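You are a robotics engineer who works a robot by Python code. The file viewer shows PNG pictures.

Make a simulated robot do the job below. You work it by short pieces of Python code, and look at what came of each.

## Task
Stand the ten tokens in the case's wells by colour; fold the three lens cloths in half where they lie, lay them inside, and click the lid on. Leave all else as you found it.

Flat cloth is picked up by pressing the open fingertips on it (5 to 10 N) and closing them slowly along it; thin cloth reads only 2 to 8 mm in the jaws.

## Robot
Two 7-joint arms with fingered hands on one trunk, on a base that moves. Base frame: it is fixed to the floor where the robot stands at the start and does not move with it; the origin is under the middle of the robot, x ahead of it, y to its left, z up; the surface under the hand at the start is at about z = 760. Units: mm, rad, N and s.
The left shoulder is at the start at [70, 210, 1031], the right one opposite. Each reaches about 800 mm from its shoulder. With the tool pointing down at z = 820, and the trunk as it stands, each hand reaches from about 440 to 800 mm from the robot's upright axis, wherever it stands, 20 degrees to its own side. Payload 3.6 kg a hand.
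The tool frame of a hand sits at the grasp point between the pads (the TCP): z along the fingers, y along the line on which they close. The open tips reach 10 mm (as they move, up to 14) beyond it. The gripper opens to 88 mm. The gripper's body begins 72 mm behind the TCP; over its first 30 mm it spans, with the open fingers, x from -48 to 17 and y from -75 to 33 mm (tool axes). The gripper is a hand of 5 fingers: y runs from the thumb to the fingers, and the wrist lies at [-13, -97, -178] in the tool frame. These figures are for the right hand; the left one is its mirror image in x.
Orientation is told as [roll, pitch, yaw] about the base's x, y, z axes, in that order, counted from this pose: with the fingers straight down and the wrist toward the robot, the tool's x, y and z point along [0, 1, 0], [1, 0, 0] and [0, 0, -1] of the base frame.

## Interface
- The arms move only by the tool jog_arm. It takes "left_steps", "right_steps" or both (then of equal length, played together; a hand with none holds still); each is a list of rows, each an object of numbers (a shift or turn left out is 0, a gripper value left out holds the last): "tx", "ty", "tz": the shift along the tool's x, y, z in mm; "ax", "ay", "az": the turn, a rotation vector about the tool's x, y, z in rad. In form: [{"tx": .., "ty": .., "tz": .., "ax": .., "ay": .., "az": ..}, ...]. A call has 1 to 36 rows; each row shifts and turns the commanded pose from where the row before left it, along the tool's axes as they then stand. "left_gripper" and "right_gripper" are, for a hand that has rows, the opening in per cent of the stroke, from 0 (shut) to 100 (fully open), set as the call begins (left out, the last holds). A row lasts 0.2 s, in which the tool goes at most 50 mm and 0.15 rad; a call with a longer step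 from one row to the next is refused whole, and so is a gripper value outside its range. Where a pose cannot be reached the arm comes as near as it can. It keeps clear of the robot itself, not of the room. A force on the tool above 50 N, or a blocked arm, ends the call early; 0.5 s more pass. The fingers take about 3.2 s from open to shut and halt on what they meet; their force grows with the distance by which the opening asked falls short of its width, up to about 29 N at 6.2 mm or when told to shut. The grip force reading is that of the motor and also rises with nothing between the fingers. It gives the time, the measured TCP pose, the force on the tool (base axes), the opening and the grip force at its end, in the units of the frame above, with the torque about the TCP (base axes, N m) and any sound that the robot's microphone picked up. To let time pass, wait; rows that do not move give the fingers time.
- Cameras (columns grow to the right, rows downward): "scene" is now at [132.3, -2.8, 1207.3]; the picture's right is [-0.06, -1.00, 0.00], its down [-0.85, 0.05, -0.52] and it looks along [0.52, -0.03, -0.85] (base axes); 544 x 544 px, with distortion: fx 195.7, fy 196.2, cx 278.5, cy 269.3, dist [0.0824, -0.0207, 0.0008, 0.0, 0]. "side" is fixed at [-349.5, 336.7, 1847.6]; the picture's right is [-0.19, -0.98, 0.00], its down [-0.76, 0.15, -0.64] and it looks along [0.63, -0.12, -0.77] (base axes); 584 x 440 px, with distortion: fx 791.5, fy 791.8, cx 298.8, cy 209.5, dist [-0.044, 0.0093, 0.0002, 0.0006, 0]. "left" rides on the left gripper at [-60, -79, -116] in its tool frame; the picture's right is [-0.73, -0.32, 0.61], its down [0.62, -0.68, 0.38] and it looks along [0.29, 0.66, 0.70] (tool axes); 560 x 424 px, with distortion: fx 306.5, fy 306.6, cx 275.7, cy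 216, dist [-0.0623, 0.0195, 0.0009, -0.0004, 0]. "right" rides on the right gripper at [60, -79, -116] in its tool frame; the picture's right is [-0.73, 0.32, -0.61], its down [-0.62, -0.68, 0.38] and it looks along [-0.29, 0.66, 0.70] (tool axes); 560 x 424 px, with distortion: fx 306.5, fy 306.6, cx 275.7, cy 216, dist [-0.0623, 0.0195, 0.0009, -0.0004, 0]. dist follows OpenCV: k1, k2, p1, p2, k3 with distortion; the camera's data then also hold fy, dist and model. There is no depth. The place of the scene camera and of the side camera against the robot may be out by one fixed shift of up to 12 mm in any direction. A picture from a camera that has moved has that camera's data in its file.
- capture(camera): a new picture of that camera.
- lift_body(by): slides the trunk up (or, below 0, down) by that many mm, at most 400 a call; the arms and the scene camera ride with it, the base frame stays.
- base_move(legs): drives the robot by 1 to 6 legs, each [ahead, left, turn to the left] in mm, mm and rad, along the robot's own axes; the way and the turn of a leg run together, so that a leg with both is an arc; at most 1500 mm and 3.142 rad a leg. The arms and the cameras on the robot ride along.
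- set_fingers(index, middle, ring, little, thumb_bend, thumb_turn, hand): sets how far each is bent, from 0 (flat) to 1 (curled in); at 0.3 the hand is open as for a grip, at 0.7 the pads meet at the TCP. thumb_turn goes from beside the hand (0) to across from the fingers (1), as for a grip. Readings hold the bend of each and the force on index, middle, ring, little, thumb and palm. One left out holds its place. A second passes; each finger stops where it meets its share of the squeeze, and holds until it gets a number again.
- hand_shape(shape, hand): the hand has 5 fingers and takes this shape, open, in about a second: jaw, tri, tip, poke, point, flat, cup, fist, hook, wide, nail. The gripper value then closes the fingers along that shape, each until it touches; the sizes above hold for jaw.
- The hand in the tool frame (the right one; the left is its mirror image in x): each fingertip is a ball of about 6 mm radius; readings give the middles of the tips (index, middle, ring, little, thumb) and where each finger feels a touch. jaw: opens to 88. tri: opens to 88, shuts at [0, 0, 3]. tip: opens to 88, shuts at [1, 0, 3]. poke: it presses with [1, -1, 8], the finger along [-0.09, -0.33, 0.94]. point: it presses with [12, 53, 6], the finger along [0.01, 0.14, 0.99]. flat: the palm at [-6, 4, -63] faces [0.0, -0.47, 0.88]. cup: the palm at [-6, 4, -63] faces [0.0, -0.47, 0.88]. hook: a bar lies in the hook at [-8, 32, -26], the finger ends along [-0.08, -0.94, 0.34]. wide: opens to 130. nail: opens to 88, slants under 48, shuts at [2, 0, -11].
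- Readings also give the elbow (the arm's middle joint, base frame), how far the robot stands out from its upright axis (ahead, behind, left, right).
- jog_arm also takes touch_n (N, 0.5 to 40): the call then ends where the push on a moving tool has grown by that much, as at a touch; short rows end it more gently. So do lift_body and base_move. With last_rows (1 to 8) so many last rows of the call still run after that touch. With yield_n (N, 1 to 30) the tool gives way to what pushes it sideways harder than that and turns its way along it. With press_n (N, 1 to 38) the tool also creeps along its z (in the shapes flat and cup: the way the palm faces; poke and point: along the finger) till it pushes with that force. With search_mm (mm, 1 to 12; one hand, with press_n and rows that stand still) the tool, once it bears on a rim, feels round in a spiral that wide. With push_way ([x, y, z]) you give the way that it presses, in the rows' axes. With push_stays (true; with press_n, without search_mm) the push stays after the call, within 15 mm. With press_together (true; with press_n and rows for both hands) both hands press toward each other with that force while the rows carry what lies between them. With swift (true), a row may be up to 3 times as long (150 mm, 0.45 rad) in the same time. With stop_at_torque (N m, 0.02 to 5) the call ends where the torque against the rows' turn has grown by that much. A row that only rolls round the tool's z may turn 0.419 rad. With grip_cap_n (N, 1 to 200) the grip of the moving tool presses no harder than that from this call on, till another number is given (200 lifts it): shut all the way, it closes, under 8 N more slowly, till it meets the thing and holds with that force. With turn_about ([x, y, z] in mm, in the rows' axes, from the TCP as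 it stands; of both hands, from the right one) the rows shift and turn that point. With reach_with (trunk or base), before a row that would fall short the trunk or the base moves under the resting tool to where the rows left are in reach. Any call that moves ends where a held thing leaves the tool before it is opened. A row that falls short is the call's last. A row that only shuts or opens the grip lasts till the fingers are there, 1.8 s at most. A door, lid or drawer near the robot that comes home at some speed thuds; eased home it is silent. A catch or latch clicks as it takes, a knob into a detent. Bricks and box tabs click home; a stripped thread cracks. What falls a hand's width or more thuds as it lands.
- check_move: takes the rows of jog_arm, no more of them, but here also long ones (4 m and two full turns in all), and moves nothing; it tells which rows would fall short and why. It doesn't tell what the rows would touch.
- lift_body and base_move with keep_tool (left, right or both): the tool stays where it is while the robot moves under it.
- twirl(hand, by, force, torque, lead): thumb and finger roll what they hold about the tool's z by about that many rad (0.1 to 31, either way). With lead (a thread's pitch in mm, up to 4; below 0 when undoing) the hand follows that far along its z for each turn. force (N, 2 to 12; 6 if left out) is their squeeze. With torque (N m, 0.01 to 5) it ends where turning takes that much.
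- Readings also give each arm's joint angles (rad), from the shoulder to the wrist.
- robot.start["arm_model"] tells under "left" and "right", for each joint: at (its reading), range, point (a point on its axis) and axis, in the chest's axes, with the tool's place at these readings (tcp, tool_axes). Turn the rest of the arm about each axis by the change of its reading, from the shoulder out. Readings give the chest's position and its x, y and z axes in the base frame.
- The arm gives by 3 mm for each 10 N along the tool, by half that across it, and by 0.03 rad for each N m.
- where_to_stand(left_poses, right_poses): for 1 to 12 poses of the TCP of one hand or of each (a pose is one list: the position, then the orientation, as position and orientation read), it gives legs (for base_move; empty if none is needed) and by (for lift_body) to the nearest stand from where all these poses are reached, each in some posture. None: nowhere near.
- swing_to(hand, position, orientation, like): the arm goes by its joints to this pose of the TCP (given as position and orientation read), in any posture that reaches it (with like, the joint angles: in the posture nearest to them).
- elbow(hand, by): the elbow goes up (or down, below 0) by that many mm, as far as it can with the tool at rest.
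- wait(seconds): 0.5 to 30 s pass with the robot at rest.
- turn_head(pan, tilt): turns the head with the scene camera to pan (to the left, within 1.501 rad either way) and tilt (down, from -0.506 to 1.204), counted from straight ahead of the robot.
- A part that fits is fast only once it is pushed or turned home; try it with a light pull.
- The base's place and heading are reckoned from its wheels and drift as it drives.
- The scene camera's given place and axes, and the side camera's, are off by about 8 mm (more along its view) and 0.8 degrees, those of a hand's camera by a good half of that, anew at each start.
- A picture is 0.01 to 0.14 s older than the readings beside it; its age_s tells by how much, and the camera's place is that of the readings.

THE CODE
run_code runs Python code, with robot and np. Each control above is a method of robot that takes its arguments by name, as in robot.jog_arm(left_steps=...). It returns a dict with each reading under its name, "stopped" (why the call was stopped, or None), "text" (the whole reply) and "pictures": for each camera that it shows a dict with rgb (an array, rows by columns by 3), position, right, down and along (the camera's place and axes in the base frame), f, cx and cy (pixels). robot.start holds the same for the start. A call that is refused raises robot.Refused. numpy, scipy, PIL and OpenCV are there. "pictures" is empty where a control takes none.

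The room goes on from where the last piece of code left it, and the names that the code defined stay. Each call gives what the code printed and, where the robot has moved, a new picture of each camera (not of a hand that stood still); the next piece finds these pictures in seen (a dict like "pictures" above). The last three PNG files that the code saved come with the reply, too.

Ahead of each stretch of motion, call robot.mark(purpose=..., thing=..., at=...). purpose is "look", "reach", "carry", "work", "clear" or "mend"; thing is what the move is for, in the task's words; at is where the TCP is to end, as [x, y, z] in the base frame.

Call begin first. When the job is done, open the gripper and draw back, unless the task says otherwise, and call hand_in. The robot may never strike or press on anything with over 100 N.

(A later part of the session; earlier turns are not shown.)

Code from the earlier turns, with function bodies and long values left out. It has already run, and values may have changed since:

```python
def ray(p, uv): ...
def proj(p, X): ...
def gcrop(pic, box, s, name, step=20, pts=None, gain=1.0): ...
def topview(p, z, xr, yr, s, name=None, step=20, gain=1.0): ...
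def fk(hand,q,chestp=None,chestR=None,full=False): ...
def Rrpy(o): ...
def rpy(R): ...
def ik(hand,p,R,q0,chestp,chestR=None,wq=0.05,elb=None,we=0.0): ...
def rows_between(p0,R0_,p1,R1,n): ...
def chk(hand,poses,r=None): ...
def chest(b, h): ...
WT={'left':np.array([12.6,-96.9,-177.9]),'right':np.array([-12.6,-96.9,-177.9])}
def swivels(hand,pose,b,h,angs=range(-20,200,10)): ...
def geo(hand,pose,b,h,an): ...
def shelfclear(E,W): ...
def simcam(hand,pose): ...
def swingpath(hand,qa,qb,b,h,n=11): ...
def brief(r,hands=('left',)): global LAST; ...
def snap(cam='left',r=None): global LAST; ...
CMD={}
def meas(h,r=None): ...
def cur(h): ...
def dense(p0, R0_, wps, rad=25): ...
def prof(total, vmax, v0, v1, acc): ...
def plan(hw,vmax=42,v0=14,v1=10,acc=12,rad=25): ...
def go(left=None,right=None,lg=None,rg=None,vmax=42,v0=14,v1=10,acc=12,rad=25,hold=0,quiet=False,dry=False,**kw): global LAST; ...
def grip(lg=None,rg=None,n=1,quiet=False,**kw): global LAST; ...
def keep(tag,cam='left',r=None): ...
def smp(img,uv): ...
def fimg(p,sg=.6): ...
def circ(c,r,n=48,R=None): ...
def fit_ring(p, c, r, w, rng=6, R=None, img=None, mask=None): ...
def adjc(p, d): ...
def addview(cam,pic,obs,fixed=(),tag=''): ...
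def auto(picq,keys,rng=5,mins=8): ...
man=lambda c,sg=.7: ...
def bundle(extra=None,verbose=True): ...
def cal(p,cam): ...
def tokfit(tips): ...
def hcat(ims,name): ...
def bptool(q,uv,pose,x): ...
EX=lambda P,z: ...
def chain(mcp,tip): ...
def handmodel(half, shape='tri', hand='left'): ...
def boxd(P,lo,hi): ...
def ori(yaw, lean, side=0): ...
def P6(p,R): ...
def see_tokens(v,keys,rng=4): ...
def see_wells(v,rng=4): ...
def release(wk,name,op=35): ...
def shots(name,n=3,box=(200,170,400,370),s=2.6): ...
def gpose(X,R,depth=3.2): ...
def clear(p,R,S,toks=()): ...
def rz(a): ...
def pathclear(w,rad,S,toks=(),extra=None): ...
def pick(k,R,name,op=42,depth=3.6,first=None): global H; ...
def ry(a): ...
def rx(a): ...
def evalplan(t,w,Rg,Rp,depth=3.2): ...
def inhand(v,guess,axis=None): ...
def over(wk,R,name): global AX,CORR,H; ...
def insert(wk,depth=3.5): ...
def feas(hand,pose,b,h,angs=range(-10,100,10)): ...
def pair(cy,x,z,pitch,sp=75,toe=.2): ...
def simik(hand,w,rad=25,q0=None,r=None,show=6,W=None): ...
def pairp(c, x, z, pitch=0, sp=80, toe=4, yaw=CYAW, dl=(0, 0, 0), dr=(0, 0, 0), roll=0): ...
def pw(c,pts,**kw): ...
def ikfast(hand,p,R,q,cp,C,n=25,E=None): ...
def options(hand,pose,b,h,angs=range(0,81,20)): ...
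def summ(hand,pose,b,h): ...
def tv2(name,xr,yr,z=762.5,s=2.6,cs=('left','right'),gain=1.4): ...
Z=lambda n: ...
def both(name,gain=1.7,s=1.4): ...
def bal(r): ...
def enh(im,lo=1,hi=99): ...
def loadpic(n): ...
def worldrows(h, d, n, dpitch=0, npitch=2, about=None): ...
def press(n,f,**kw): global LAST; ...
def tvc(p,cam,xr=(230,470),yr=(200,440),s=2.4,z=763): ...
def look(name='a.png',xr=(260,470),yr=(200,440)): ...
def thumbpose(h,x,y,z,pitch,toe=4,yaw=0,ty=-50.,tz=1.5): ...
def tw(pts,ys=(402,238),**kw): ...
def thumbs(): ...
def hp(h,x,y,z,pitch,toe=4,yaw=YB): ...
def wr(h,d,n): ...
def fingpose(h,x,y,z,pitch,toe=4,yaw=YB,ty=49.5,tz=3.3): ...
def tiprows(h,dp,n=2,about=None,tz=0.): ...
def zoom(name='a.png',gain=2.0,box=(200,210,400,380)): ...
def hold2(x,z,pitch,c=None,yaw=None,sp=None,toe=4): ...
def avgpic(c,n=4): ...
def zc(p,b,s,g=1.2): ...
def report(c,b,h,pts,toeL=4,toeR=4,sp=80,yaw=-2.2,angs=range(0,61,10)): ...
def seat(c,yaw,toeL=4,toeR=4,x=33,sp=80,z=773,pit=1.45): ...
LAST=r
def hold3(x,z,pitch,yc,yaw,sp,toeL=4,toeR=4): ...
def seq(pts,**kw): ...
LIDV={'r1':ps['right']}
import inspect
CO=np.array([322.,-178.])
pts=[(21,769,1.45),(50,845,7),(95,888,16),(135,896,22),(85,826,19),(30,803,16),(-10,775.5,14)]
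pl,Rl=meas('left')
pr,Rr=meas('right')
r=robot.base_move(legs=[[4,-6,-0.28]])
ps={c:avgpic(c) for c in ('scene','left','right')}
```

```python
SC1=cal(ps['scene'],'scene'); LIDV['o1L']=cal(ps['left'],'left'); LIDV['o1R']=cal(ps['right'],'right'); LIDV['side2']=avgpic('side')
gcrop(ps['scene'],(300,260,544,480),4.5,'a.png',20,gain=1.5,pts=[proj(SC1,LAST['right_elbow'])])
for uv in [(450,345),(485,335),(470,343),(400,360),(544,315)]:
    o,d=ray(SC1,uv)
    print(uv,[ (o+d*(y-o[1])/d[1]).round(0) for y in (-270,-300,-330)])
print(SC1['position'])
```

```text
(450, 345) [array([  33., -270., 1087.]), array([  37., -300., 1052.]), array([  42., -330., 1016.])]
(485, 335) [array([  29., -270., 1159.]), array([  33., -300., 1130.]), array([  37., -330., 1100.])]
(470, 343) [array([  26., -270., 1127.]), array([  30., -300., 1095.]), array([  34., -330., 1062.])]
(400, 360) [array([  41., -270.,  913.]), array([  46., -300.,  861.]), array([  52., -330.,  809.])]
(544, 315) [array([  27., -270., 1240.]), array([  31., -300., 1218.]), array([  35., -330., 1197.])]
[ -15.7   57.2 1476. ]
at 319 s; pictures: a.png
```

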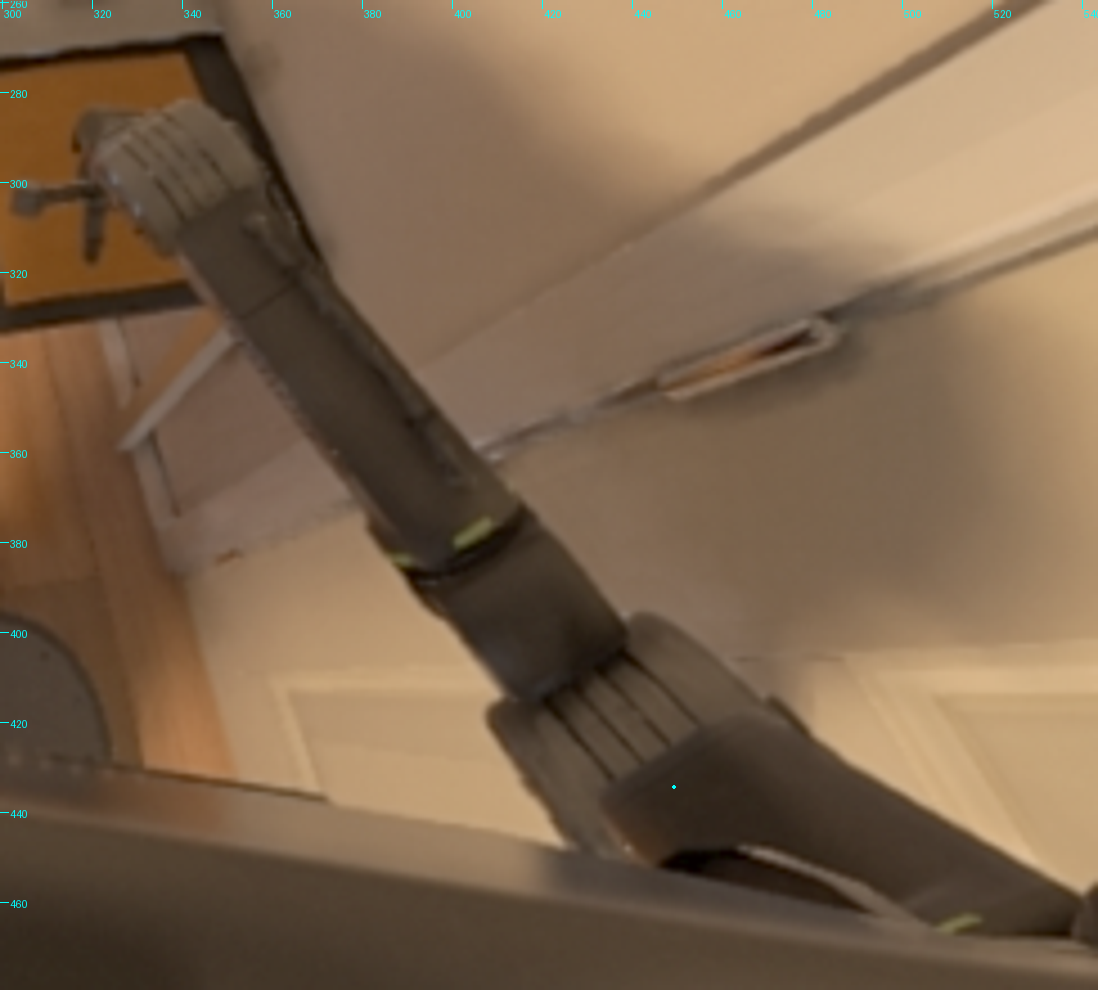

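```python
def onz(p,uv,z=762.):
    o,d=ray(p,uv); return o+d*(z-o[2])/d[2]
R_=LIDV['o1R']; L_=LIDV['o1L']
for uv in [(202,82),(50,349),(355,424),(360,365)]: print('R',uv,onz(R_,uv))
print('L',onz(L_,(303,146)),onz(L_,(559,273)))
CO=np.array([321.,-179.])
def oseat(x,z,pit,yc=0,spL=80,spR=75,toeL=8,toeR=0,yaw=-2.2,rollR=0):
    c=CO+[0,yc]
    return pairp(c,x,z,pit,sp=spL,toe=toeL,yaw=yaw)[0],pairp(c,x,z,pit,sp=spR,toe=toeR,yaw=yaw,roll=rollR)[1]
l1,r1=oseat(15,810,3); l2,r2=oseat(21,773,1.45)
print(l2,r2)
simik('right',[r1,r2]); simik('left',[l1,l2])
go(left=[l1,l2],right=[r1,r2],dry=True)
p=np.array(r2[:3]); R=Rrpy(r2[3:]); print('wrist',p+R@WT['right'],'cam',p+R@[60,-79,-116]); p=np.array(l2[:3]); R=Rrpy(l2[3:]); print('cam L',p+R@[-60,-79,-116])
hcat([topview(R_,762,(180,620),(-360,0),2,None,20,1.7),topview(L_,762,(180,620),(-260,100),2,None,20,1.7)],'a.png')
```

```text
R (202, 82) [434.5 -78.9 762. ]
R (50, 349) [216.7 -68.6 762. ]
R (355, 424) [ 209.6 -287.6  762. ]
R (360, 365) [ 253.6 -289.   762. ]
L [432.8 -76.4 762. ] [231.5 -68.5 762. ]
[345.0555459716246, -99.86511067798823, 772.9999999999999, 0.0035228293577404535, -0.02506093367439166, -0.1780677287559742] [339.1054355630591, -254.75086272163452, 772.9999999999999, 0.0, -0.025307274153917758, -0.038397243543875255]
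    [ 263.  -137.2  839.8] [ 0.17  0.36 -0.62  1.83  0.07 -1.31  0.67] [ -90.  -236.  1002.4] err 0.0
    [ 291.  -184.1  827.9] [ 0.22  0.43 -0.59  1.71  0.19 -1.11  0.54] [ -83.  -262.  1014.7] err 0.0
    [ 319.1 -231.1  816. ] [ 0.29  0.49 -0.59  1.53  0.34 -0.9   0.38] [ -70.3 -283.1 1028.8] err 0.0
    [ 333.5 -252.7  801.4] [ 0.35  0.5  -0.61  1.4   0.43 -0.77  0.27] [ -58.7 -288.3 1035.2] err 0.0
    [ 336.7 -254.7  787.8] [ 0.36  0.48 -0.62  1.32  0.44 -0.74  0.25] [ -51.3 -283.7 1034.7] err 0.0
    [ 339.1 -254.8  773. ] [ 0.38  0.45 -0.64  1.25  0.45 -0.7   0.22] [ -43.8 -277.9 1033.7] err 0.0
    [322.3  12.  839.4] [ 0.26  0.22 -0.71  1.7   0.02 -1.31  0.64] [  90.5  294.1 1001.4] err 0.0
    [329.  -32.7 827.6] [ 0.3   0.08 -0.75  1.54 -0.15 -1.25  0.77] [  88.9  251.1 1001.2] err 0.0
    [335.7 -77.3 815.9] [ 0.35 -0.06 -0.79  1.33 -0.32 -1.18  0.92] [  89.1  205.9 1008.8] err 0.0
    [340.2 -97.5 801.5] [ 0.38 -0.13 -0.8   1.17 -0.4  -1.12  1.03] [  91.1  181.8 1016.7] err 0.0
    [342.7 -99.8 787.8] [ 0.4  -0.15 -0.8   1.09 -0.4  -1.07  1.05] [  94.   175.5 1020.1] err 0.0
    [345.1 -99.9 773. ] [ 0.42 -0.16 -0.79  1.   -0.4  -1.02  1.07] [  97.1  169.9 1023.6] err 0.0
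7 rows every row is in reach
left fingertips at the last pose, as now bent (base frame): [[392.0, -114.0, 773.0], [396.0, -100.0, 772.0], [398.0, -87.0, 775.0], [398.0, -73.0, 791.0], [296.0, -91.0, 771.0]]
right fingertips at the last pose, as now bent (base frame): [[387.0, -251.0, 771.0], [389.0, -265.0, 772.0], [389.0, -279.0, 775.0], [385.0, -292.0, 790.0], [289.0, -252.0, 771.0]]
wrist [ 237.3 -263.5  948.4] cam [ 259.6 -191.7  887. ]
cam L [ 253.8 -144.8  886.8]
at 319 s; pictures: scene, side, a.png
```

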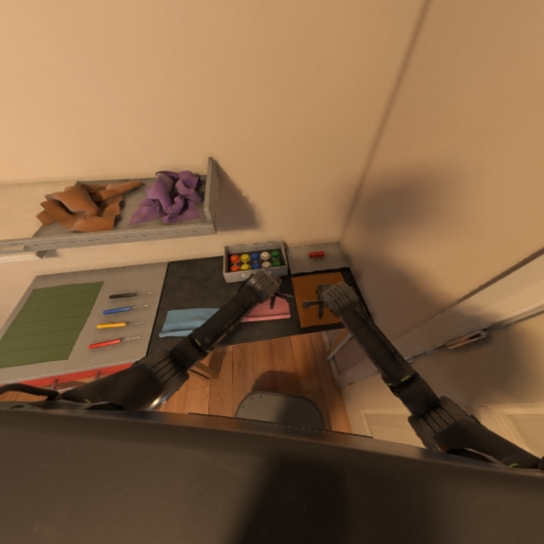

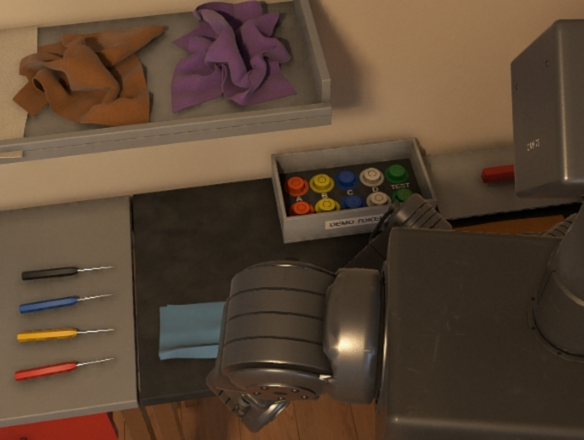

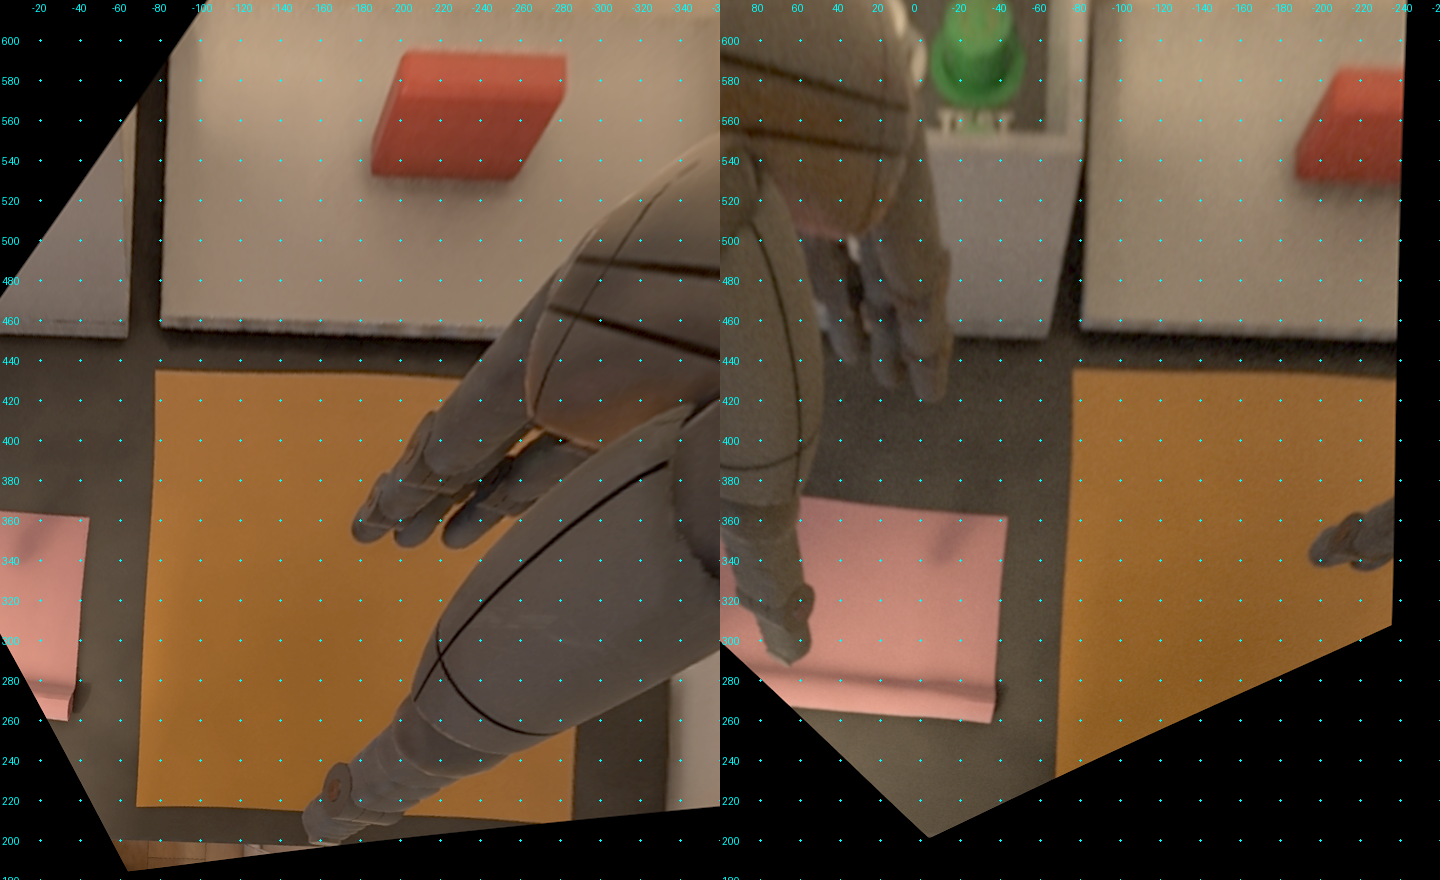

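```python
CO=np.array([322.,-182.5])
def oseat(x,z,pit,yc=0,spL=79,spR=73,toeL=8,toeR=0,yaw=-2.2,rollR=0):
    c=CO+[0,yc]
    return pairp(c,x,z,pit,sp=spL,toe=toeL,yaw=yaw)[0],pairp(c,x,z,pit,sp=spR,toe=toeR,yaw=yaw,roll=rollR)[1]
l1,r1=oseat(15,810,3); l2,r2=oseat(21,773,1.45)
b=(-146.4,95,-0.271)
for a,q,E in options('right',P6(*meas('right')),b,258,range(-10,51,10)):
    print(a,E,q.round(2))
    if a in (0,10,20): simik('right',[r1,r2],q0=q,show=4)
print(LAST['right_elbow'],LAST['right_joint angles'])
go(left=[l1,l2],right=[r1,r2],dry=True)
```

```text
-10 [-102.6  -91.4  984.3] [-0.  -0.1 -0.1  1.8 -0.2 -1.3  0.1]
0 [-105.1 -129.4  981.7] [-0.   0.  -0.3  1.8 -0.1 -1.3  0.2]
    [ 263.  -137.2  839.8] [-0.    0.   -0.26  1.83 -0.12 -1.3   0.24] [-105.  -128.9  981.3] err 0.0
    [ 310.  -215.6  820.1] [ 0.14  0.16 -0.19  1.59  0.17 -1.05  0.03] [ -78.7 -188.8  990.9] err 0.0
    [ 335.8 -255.4  797.7] [ 0.24  0.22 -0.19  1.36  0.34 -0.87 -0.13] [ -56.1 -215.8 1002.8] err 0.0
    [ 340.2 -256.3  773. ] [ 0.28  0.21 -0.21  1.23  0.35 -0.8  -0.16] [ -43.9 -213.3 1005.7] err 0.0
10 [-103.3 -167.5  984.3] [ 0.   0.1 -0.4  1.8 -0.1 -1.3  0.4]
    [ 263.  -137.2  839.8] [ 0.04  0.13 -0.38  1.83 -0.05 -1.31  0.39] [-103.3 -166.8  983.8] err 0.0
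    [ 310.  -215.6  820.1] [ 0.17  0.27 -0.32  1.59  0.21 -1.03  0.17] [ -80.3 -220.1  998.6] err 0.0
    [ 335.8 -255.4  797.7] [ 0.27  0.32 -0.33  1.36  0.38 -0.84 -0.  ] [ -58.2 -241.5 1011.3] err 0.0
    [ 340.2 -256.3  773. ] [ 0.3   0.29 -0.35  1.23  0.39 -0.77 -0.04] [ -45.6 -236.3 1013. ] err 0.0
20 [ -97.4 -204.4  991.9] [ 0.1  0.2 -0.5  1.8  0.  -1.3  0.5]
    [ 263.  -137.2  839.8] [ 0.1   0.25 -0.5   1.83  0.01 -1.31  0.54] [ -97.6 -203.6  991.3] err 0.0
    [ 310.  -215.6  820.1] [ 0.21  0.38 -0.45  1.59  0.25 -1.    0.31] [ -78.4 -250.1 1010.2] err 0.0
    [ 335.8 -255.4  797.7] [ 0.31  0.41 -0.47  1.36  0.42 -0.8   0.13] [ -57.2 -266.  1022.9] err 0.0
    [ 340.2 -256.3  773. ] [ 0.34  0.38 -0.5   1.23  0.43 -0.73  0.09] [ -44.5 -258.4 1023. ] err 0.0
30 [ -87.5 -239.1 1004.3] [ 0.2  0.4 -0.6  1.8  0.1 -1.3  0.7]
40 [ -73.9 -270.5 1021.2] [ 0.3  0.5 -0.8  1.8  0.1 -1.3  0.8]
50 [ -57.  -297.7 1042. ] [ 0.4  0.6 -0.9  1.8  0.2 -1.3  1. ]
[-91.0, -235.0, 1003.0] [0.164, 0.358, -0.62, 1.834, 0.072, -1.307, 0.67]
7 rows every row is in reach
left fingertips at the last pose, as now bent (base frame): [[393.0, -118.0, 773.0], [397.0, -105.0, 772.0], [399.0, -91.0, 775.0], [399.0, -78.0, 791.0], [297.0, -96.0, 771.0]]
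right fingertips at the last pose, as now bent (base frame): [[388.0, -253.0, 772.0], [390.0, -267.0, 772.0], [390.0, -281.0, 775.0], [386.0, -294.0, 791.0], [290.0, -253.0, 771.0]]
at 319 s; pictures: scene, side
```

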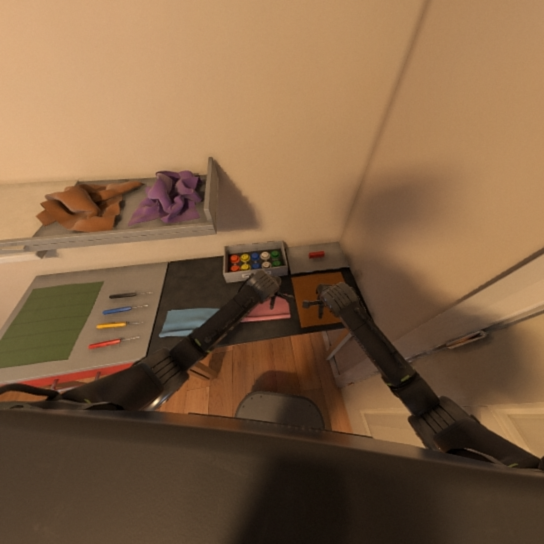

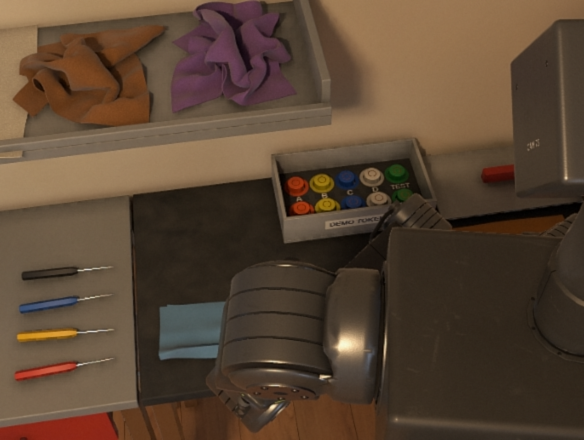

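```python
robot.mark(purpose='reach',thing='orange lens cloth',at=[340.,-256.,773.])
r=robot.elbow(hand='right',by=-21.); CMD.clear(); brief(r,('right',))
simik('right',[r1,r2]);
go(left=[l1,l2],right=[r1,r2],dry=True)
```

```text
t 319.9 stopped=None
 right p [262.8, -136.5, 840.2] o [0.016, 0.106, -0.249] F [-0.8, -0.2, 0.0] T [0.0, -0.07, 0.02] w 86.8 gf 0.2 ff [0.0, 0.0, 0.0, 0.0, 0.1, 0.1]
   q [0.063, 0.192, -0.433, 1.834, -0.016, -1.312, 0.461] elb [-103.0, -184.0, 987.0]
    [ 262.8 -136.5  840.2] [ 0.06  0.19 -0.43  1.83 -0.02 -1.31  0.46] [-102.9 -185.   987. ] err 0.0
    [ 291.4 -184.3  828.1] [ 0.13  0.28 -0.39  1.7   0.13 -1.13  0.33] [ -91.4 -216.3  996.1] err 0.0
    [ 319.9 -232.1  816. ] [ 0.22  0.35 -0.38  1.53  0.3  -0.94  0.17] [ -75.1 -244.3 1009. ] err 0.0
    [ 334.5 -254.2  801.4] [ 0.27  0.37 -0.39  1.39  0.4  -0.83  0.07] [ -62.1 -254.  1016.4] err 0.0
    [ 337.8 -256.2  787.8] [ 0.3   0.36 -0.4   1.31  0.41 -0.79  0.05] [ -54.6 -251.2 1017.2] err 0.0
    [ 340.2 -256.3  773. ] [ 0.32  0.34 -0.42  1.23  0.42 -0.75  0.02] [ -47.  -247.1 1017.7] err 0.0
7 rows every row is in reach
left fingertips at the last pose, as now bent (base frame): [[393.0, -119.0, 772.0], [397.0, -105.0, 771.0], [399.0, -92.0, 775.0], [399.0, -78.0, 791.0], [297.0, -96.0, 771.0]]
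right fingertips at the last pose, as now bent (base frame): [[389.0, -254.0, 771.0], [390.0, -268.0, 771.0], [390.0, -282.0, 774.0], [386.0, -295.0, 790.0], [290.0, -254.0, 771.0]]
at 320 s; pictures: scene, side
```

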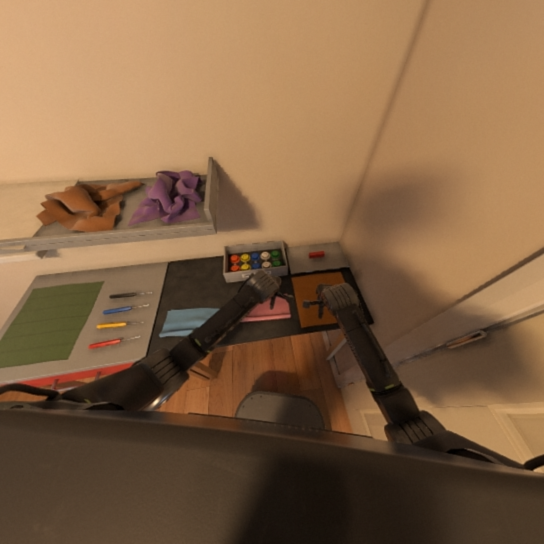

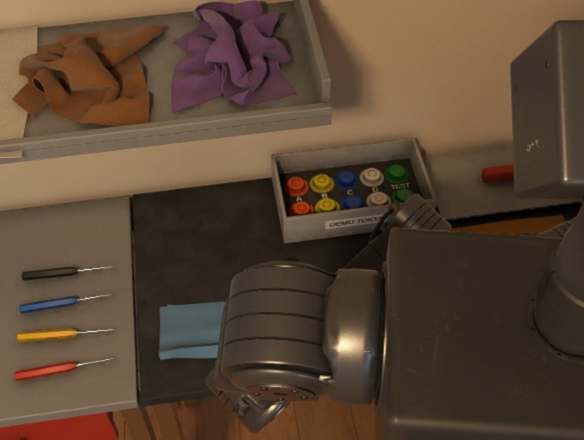

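```python
r=robot.elbow(hand='right',by=-14.); CMD.clear(); brief(r,('right',))
simik('right',[r1,r2]);
print(r['stands out'])
```

```text
t 320.4 stopped=None
 right p [262.8, -136.8, 840.0] o [0.014, 0.105, -0.251] F [-0.6, 0.0, 0.0] T [-0.03, -0.05, 0.0] w 86.8 gf 0.1 ff [0.0, 0.1, 0.0, 0.0, 0.0, 0.0]
   q [0.063, 0.192, -0.435, 1.836, -0.021, -1.312, 0.463] elb [-103.0, -184.0, 987.0]
    [ 262.8 -136.8  840. ] [ 0.07  0.19 -0.44  1.83 -0.02 -1.32  0.46] [-102.4 -185.2  986.9] err 0.0
    [ 291.4 -184.5  828. ] [ 0.13  0.28 -0.39  1.7   0.13 -1.14  0.34] [ -91.  -216.6  996. ] err 0.0
    [ 319.9 -232.2  816. ] [ 0.22  0.35 -0.38  1.53  0.3  -0.95  0.18] [ -74.9 -244.7 1008.9] err 0.0
    [ 334.5 -254.2  801.4] [ 0.27  0.37 -0.39  1.39  0.4  -0.83  0.07] [ -61.9 -254.4 1016.3] err 0.0
    [ 337.8 -256.2  787.8] [ 0.3   0.36 -0.4   1.31  0.41 -0.79  0.05] [ -54.4 -251.6 1017.1] err 0.0
    [ 340.2 -256.3  773. ] [ 0.32  0.34 -0.42  1.24  0.42 -0.75  0.03] [ -46.9 -247.6 1017.6] err 0.0
[540.0, 270.0, 330.0, 320.0]
at 320 s; pictures: scene, side
```

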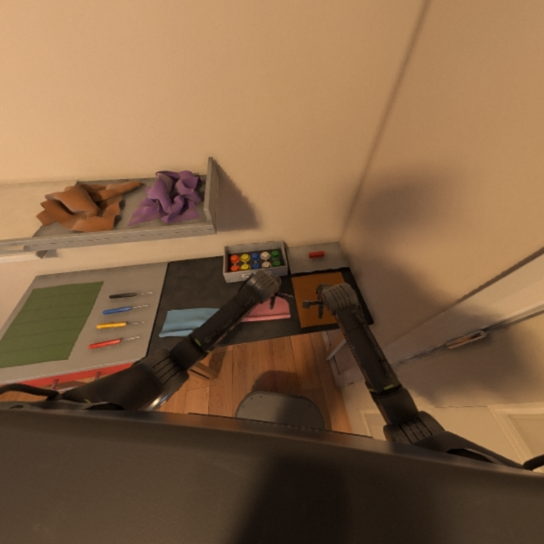

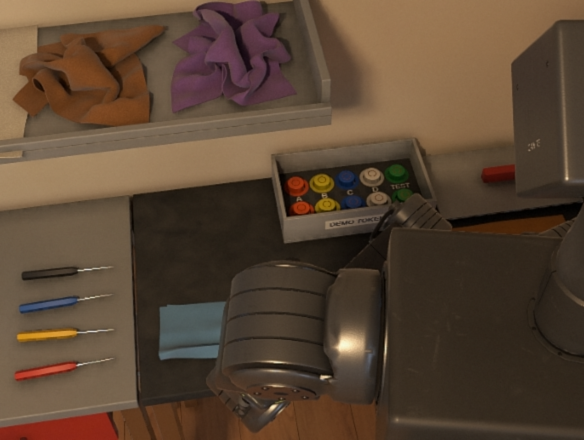

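```python
S=avgpic('scene',6); SC=cal(S,'scene')
hcat([gcrop(S,(310,300,390,445),7,None,10,gain=1.5),topview(SC,0,(-250,350),(-450,-100),1.7,None,50,1.5)],'a.png')
for uv in [(341,388),(351,430),(338,374),(331,358)]: print(uv,onz(SC,uv,0))
```

```text
(341, 388) [  45.5 -351.     0. ]
(351, 430) [-149.7 -330.7    0. ]
(338, 374) [ 120.9 -360.9    0. ]
(331, 358) [ 219.1 -349.2    0. ]
at 320 s; pictures: a.png
```

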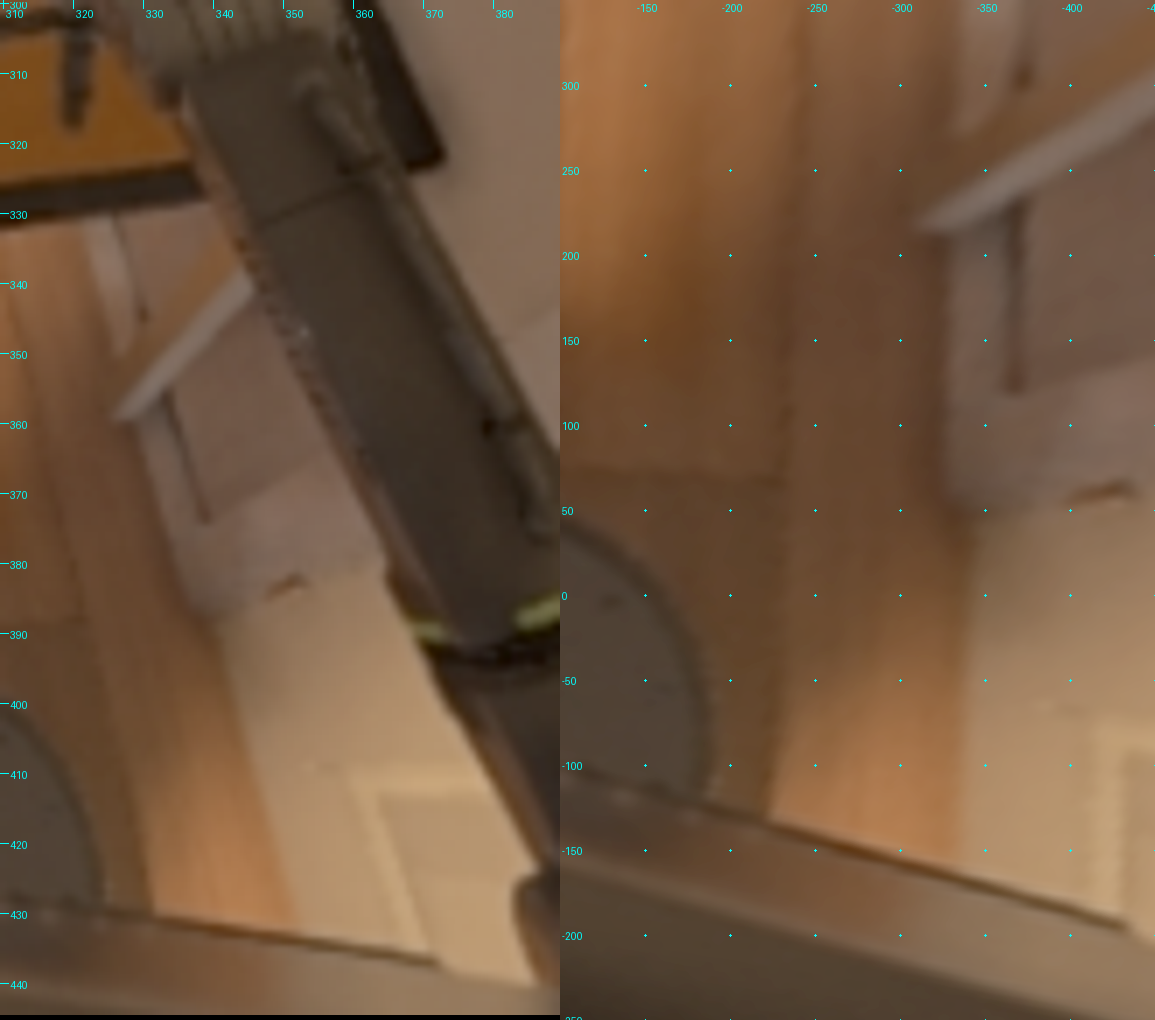

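```python
l1,r1=oseat(15,797,2.5,yc=10)
r=go(left=[l1],right=[r1],vmax=32,v1=8)
print(r['stands out'])
simik('right',[r2],show=3)
ps={c:avgpic(c) for c in ('scene','left','right')}
LIDV['o2L']=cal(ps['left'],'left'); LIDV['o2R']=cal(ps['right'],'right')
hcat([gcrop(ps[c],(0,0,560,424),1.4,None,0,gain=1.7) for c in ('left','right')],'b.png')
```

```text
t 322.3 stopped=None
 left p [339.6, -94.6, 796.9] o [0.01, -0.038, -0.182] F [0.1, 0.7, 0.8] T [-0.07, 0.09, -0.08] w 85.3 gf 0.1 ff [0.0, 0.0, 0.1, 0.1, 0.1, 0.0]
   q [0.466, -0.052, -0.967, 1.162, -0.271, -1.152, 1.147] elb [116.0, 197.0, 1024.0]
 right p [334.0, -246.9, 797.2] o [0.0, -0.047, -0.042] F [0.0, 0.8, 0.2] T [-0.1, 0.04, -0.05] w 86.8 gf 0.0 ff [0.0, 0.1, 0.0, 0.0, 0.0, 0.1]
   q [0.264, 0.361, -0.403, 1.389, 0.372, -0.819, 0.091] elb [-63.0, -249.0, 1015.0]
  left joints allow a turn about the tool's z of: [1.92, -0.175] | right joints allow a turn about the tool's z of: [0.873, -1.396]
[620.0, 270.0, 270.0, 380.0]
    [ 334.2 -246.   797. ] [ 0.27  0.36 -0.41  1.39  0.37 -0.83  0.09] [ -61.7 -251.1 1014.4] err 0.0
    [ 337.2 -251.1  785. ] [ 0.29  0.35 -0.41  1.32  0.39 -0.79  0.06] [ -54.8 -250.4 1016. ] err 0.0
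    [ 340.2 -256.3  773. ] [ 0.32  0.34 -0.42  1.24  0.41 -0.75  0.03] [ -47.1 -249.4 1018. ] err 0.0
at 322 s; pictures: scene, right, left, side, b.png
```

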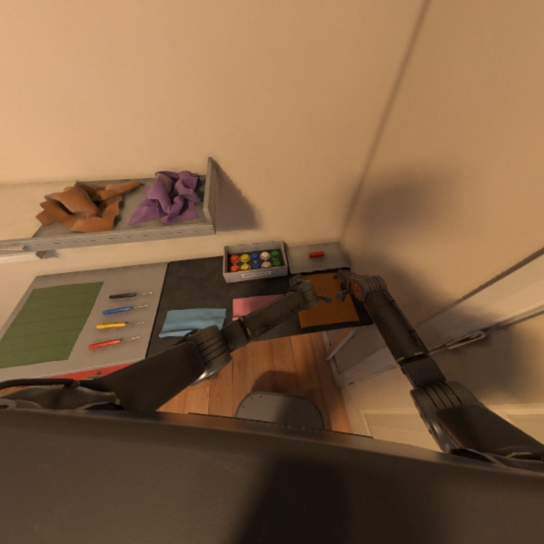

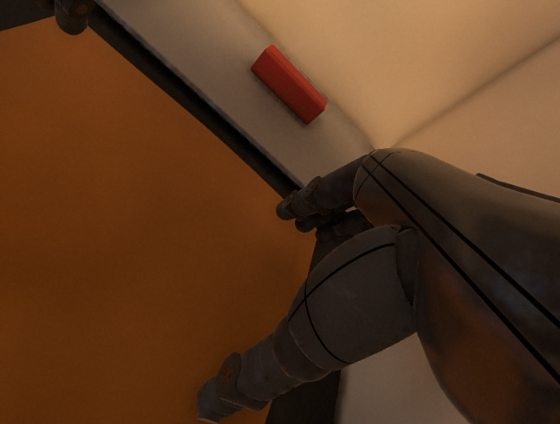

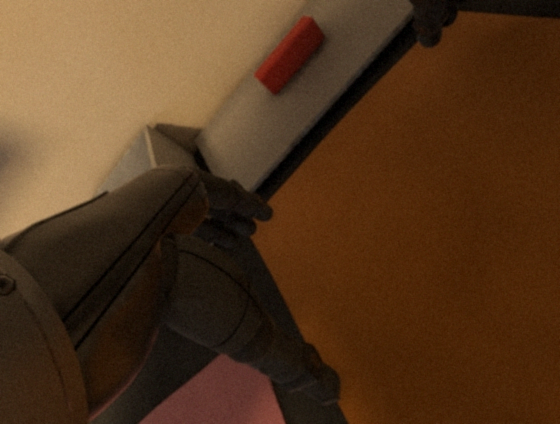

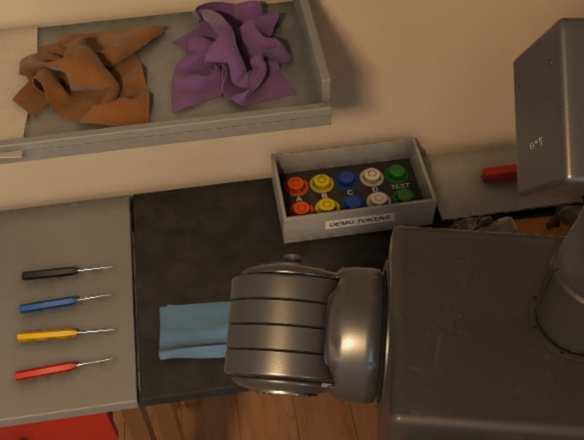

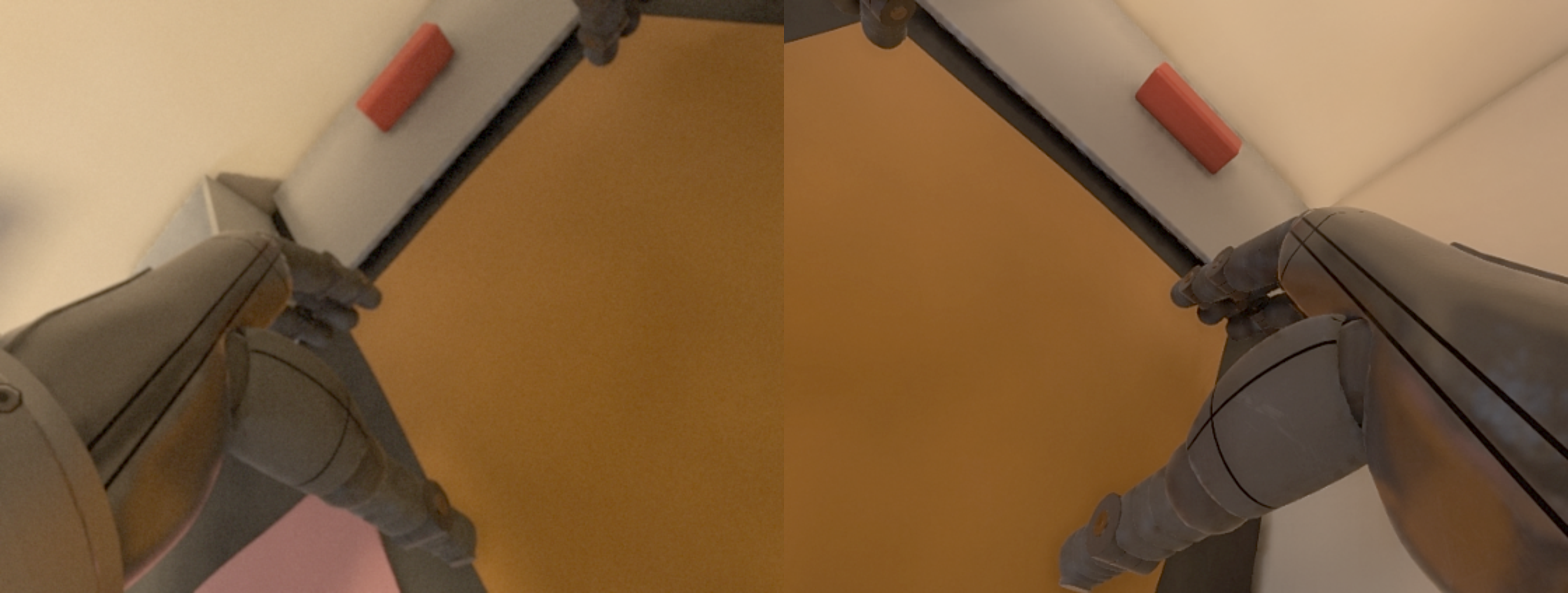

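```python
B0={h:(np.array(LAST[h+'_contact_force']),np.array(LAST[h+'_wrist_torque'])) for h in ('left','right')}
l2,r2=oseat(21,773,1.45)
r=go(left=[l2],right=[r2],vmax=12,v0=8,v1=4,quiet=True,grip_cap_n=20.)
robot.mark(purpose='work',thing='orange lens cloth',at=[340.,-256.,769.])
rows=[dict(tz=1.6)]*3+Z(2)
o=press(3,8,l=rows,r=rows)
thumbs(); print(LAST['right_elbow'])
```

```text
left z 768.8 pitch -0.023 F [1.2 0.1 8.1] T [0.05 0.09 0.02] w 85.0 gf 0.0 tips [ 49.    2.1  51.1   2.3  49.3  -0.1 -49.6   1.4] [0.1, 0.1, 0.0, 0.1, 0.0, 0.0]
right z 768.5 pitch -0.028 F [-1.1 -1.2  9.7] T [ 0.07  0.12 -0.01] w 87.1 gf 0.1 tips [ 48.3   3.2  49.7   3.2  50.5  -0.1 -51.2   1.1] [0.0, 0.0, 0.0, 0.1, 0.3, 0.0]
left TCP [ 346.5 -105.1  768.8] thumb [297.9 -95.4 766.3] index [ 393.9 -118.5  767.8] middle [ 398.6 -104.7  767.7]
right TCP [ 341.4 -255.2  768.5] thumb [ 290.3 -252.7  766. ] index [ 389.9 -252.3  766.6] middle [ 390.7 -266.8  766.7]
[-43.9, -244.0, 1018.0]
at 326 s; pictures: scene, right, left, side
```

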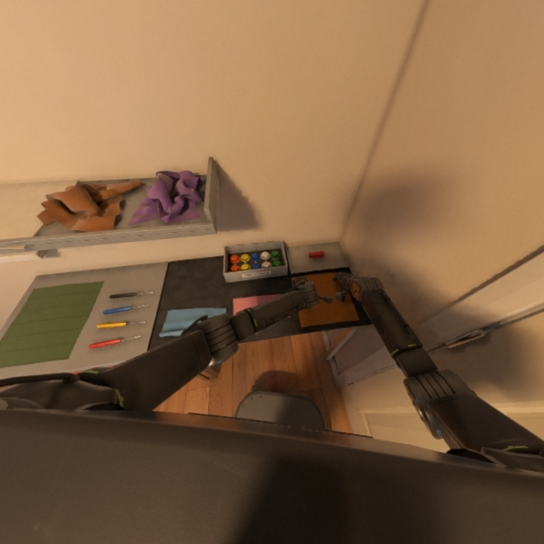

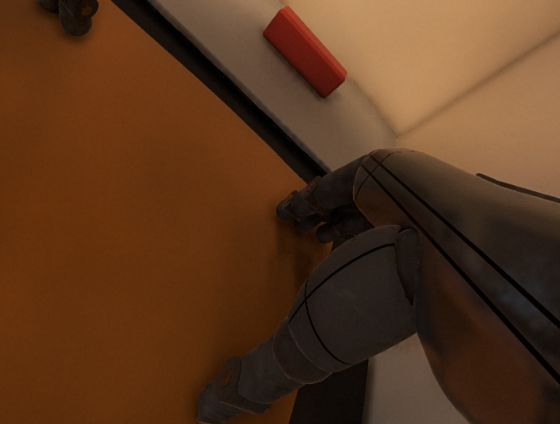

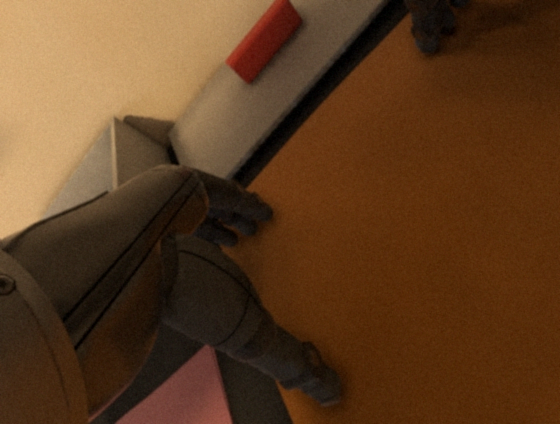

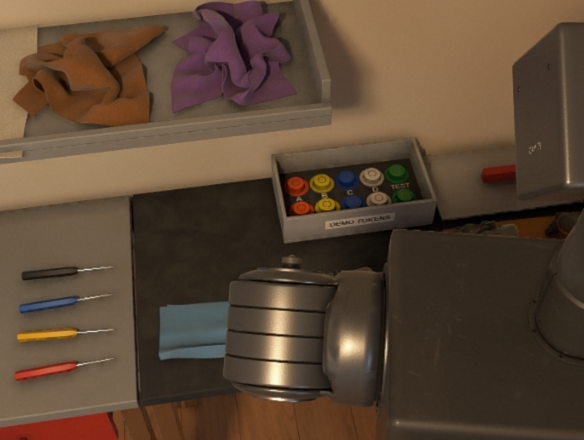

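```python
for h in ('left','right'):
    r=robot.set_fingers(hand=h,thumb_bend=0.58); LAST=r
bal(r); thumbs()
ps=look('a.png',xr=(220,460),yr=(-310,-50))
```

```text
left z 770.6 pitch -0.016 F [-2.9  1.  10.4] T [ 0.03  0.41 -0.01] w 64.1 gf 0.0 tips [ 49.    2.1  50.5   3.9  49.3  -0.1 -30.1   3.3] [0.0, 0.0, 0.1, 0.0, 0.0, 0.0]
right z 770.0 pitch -0.017 F [-7.4 -1.9 12.3] T [0.15 0.53 0.14] w 70.2 gf 0.2 tips [ 48.3   3.2  48.2   4.6  50.5  -0.1 -36.8   2.9] [0.0, 0.0, 0.1, 0.1, 0.0, 0.0]
left TCP [ 344.1 -105.1  770.6] thumb [ 314.  -102.8  766.8] index [ 391.5 -118.6  769.3] middle [ 395.3 -106.1  767.5]
right TCP [ 337.9 -255.3  770. ] thumb [ 301.3 -251.8  766.5] index [ 386.4 -252.1  767.6] middle [ 385.8 -266.1  766.2]
at 329 s; pictures: scene, right, left, side, a.png, b.png
```

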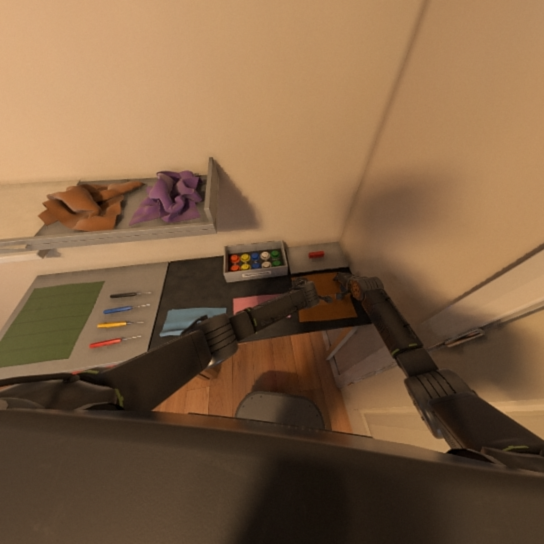

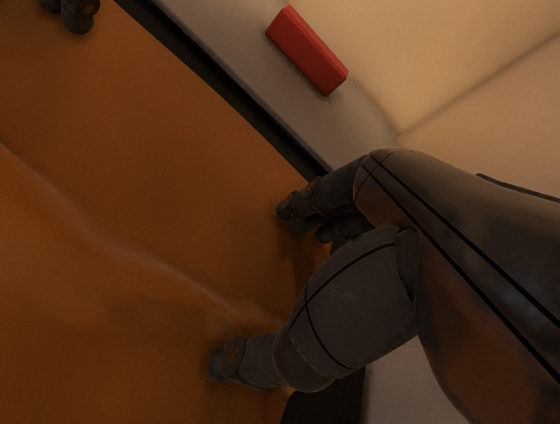

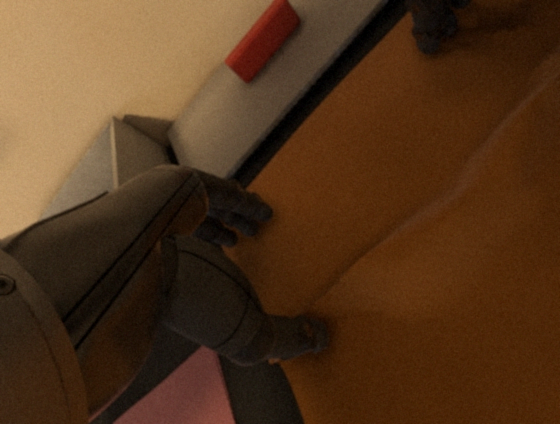

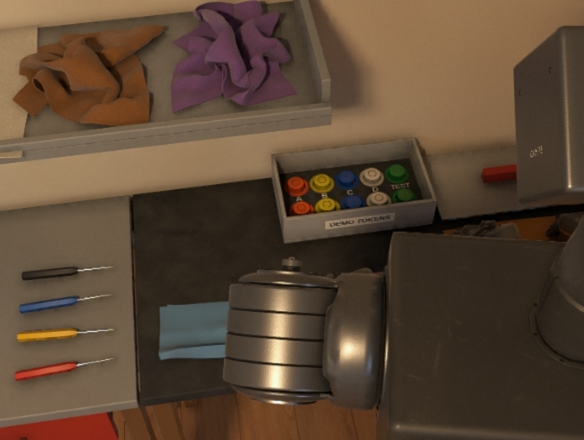

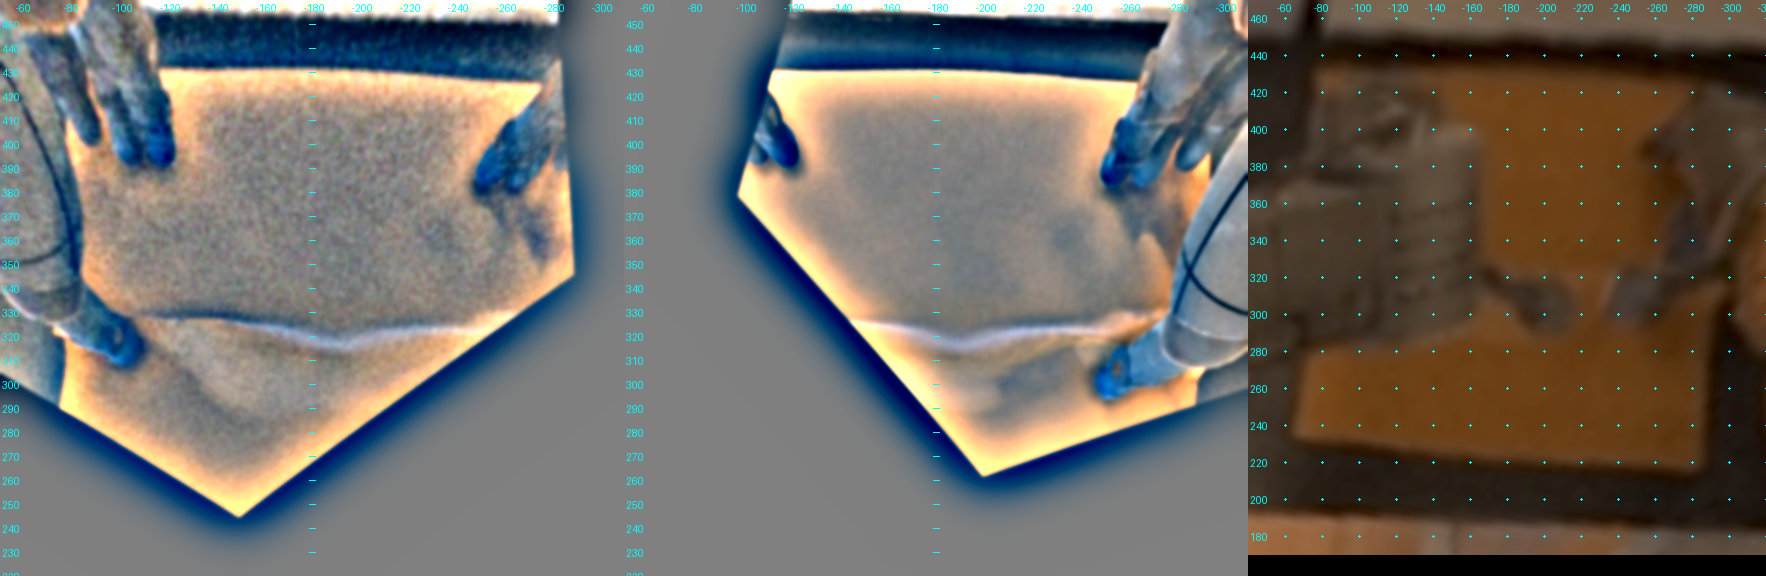

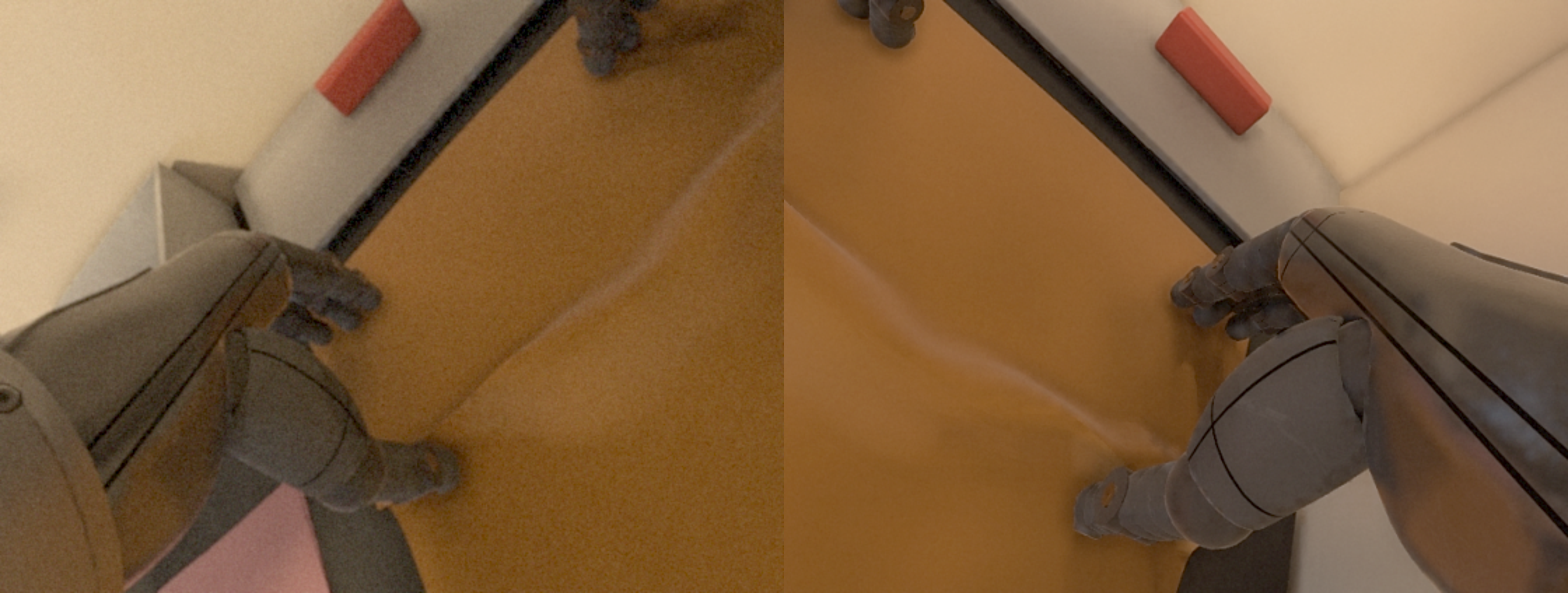

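```python
o=press(4,6.5,l=[dict(tz=-0.6)]+Z(3),r=[dict(tz=-1.0)]+Z(3)); thumbs(); print(LAST['left_bend'],LAST['right_bend'])
ps=look('a.png',xr=(220,460),yr=(-310,-50))
```

```text
left z 770.8 pitch -0.01 F [-1.2  0.3  1.3] T [0.   0.03 0.02] w 59.4 gf 0.1 tips [ 49.    2.1  50.5   3.9  49.3  -0.1 -24.8   3.3] [0.0, 0.0, 0.1, 0.1, 0.1, 0.0]
right z 770.2 pitch -0.017 F [-1.  -1.   2.8] T [0.09 0.07 0.05] w 53.6 gf 0.0 tips [ 48.3   3.2  46.9   4.1  50.5  -0.1 -20.9   1.8] [0.1, 0.0, 0.1, 0.0, 0.0, 0.0]
stopped in row 4 (right hand): the held thing left the tool; the commanded pose is now the measured one
left TCP [ 345.4 -105.3  770.8] thumb [ 320.3 -104.8  767.2] index [ 392.8 -118.8  769.2] middle [ 396.6 -106.3  767.4]
right TCP [ 340.3 -255.6  770.2] thumb [ 319.6 -251.1  768. ] index [ 388.8 -252.4  767.8] middle [ 386.9 -266.8  766.9]
[0.31, 0.3, 0.3, 0.31, 0.55, 0.97] [0.31, 0.33, 0.3, 0.31, 0.55, 0.97]
at 330 s; pictures: scene, right, left, side, a.png, b.png
```

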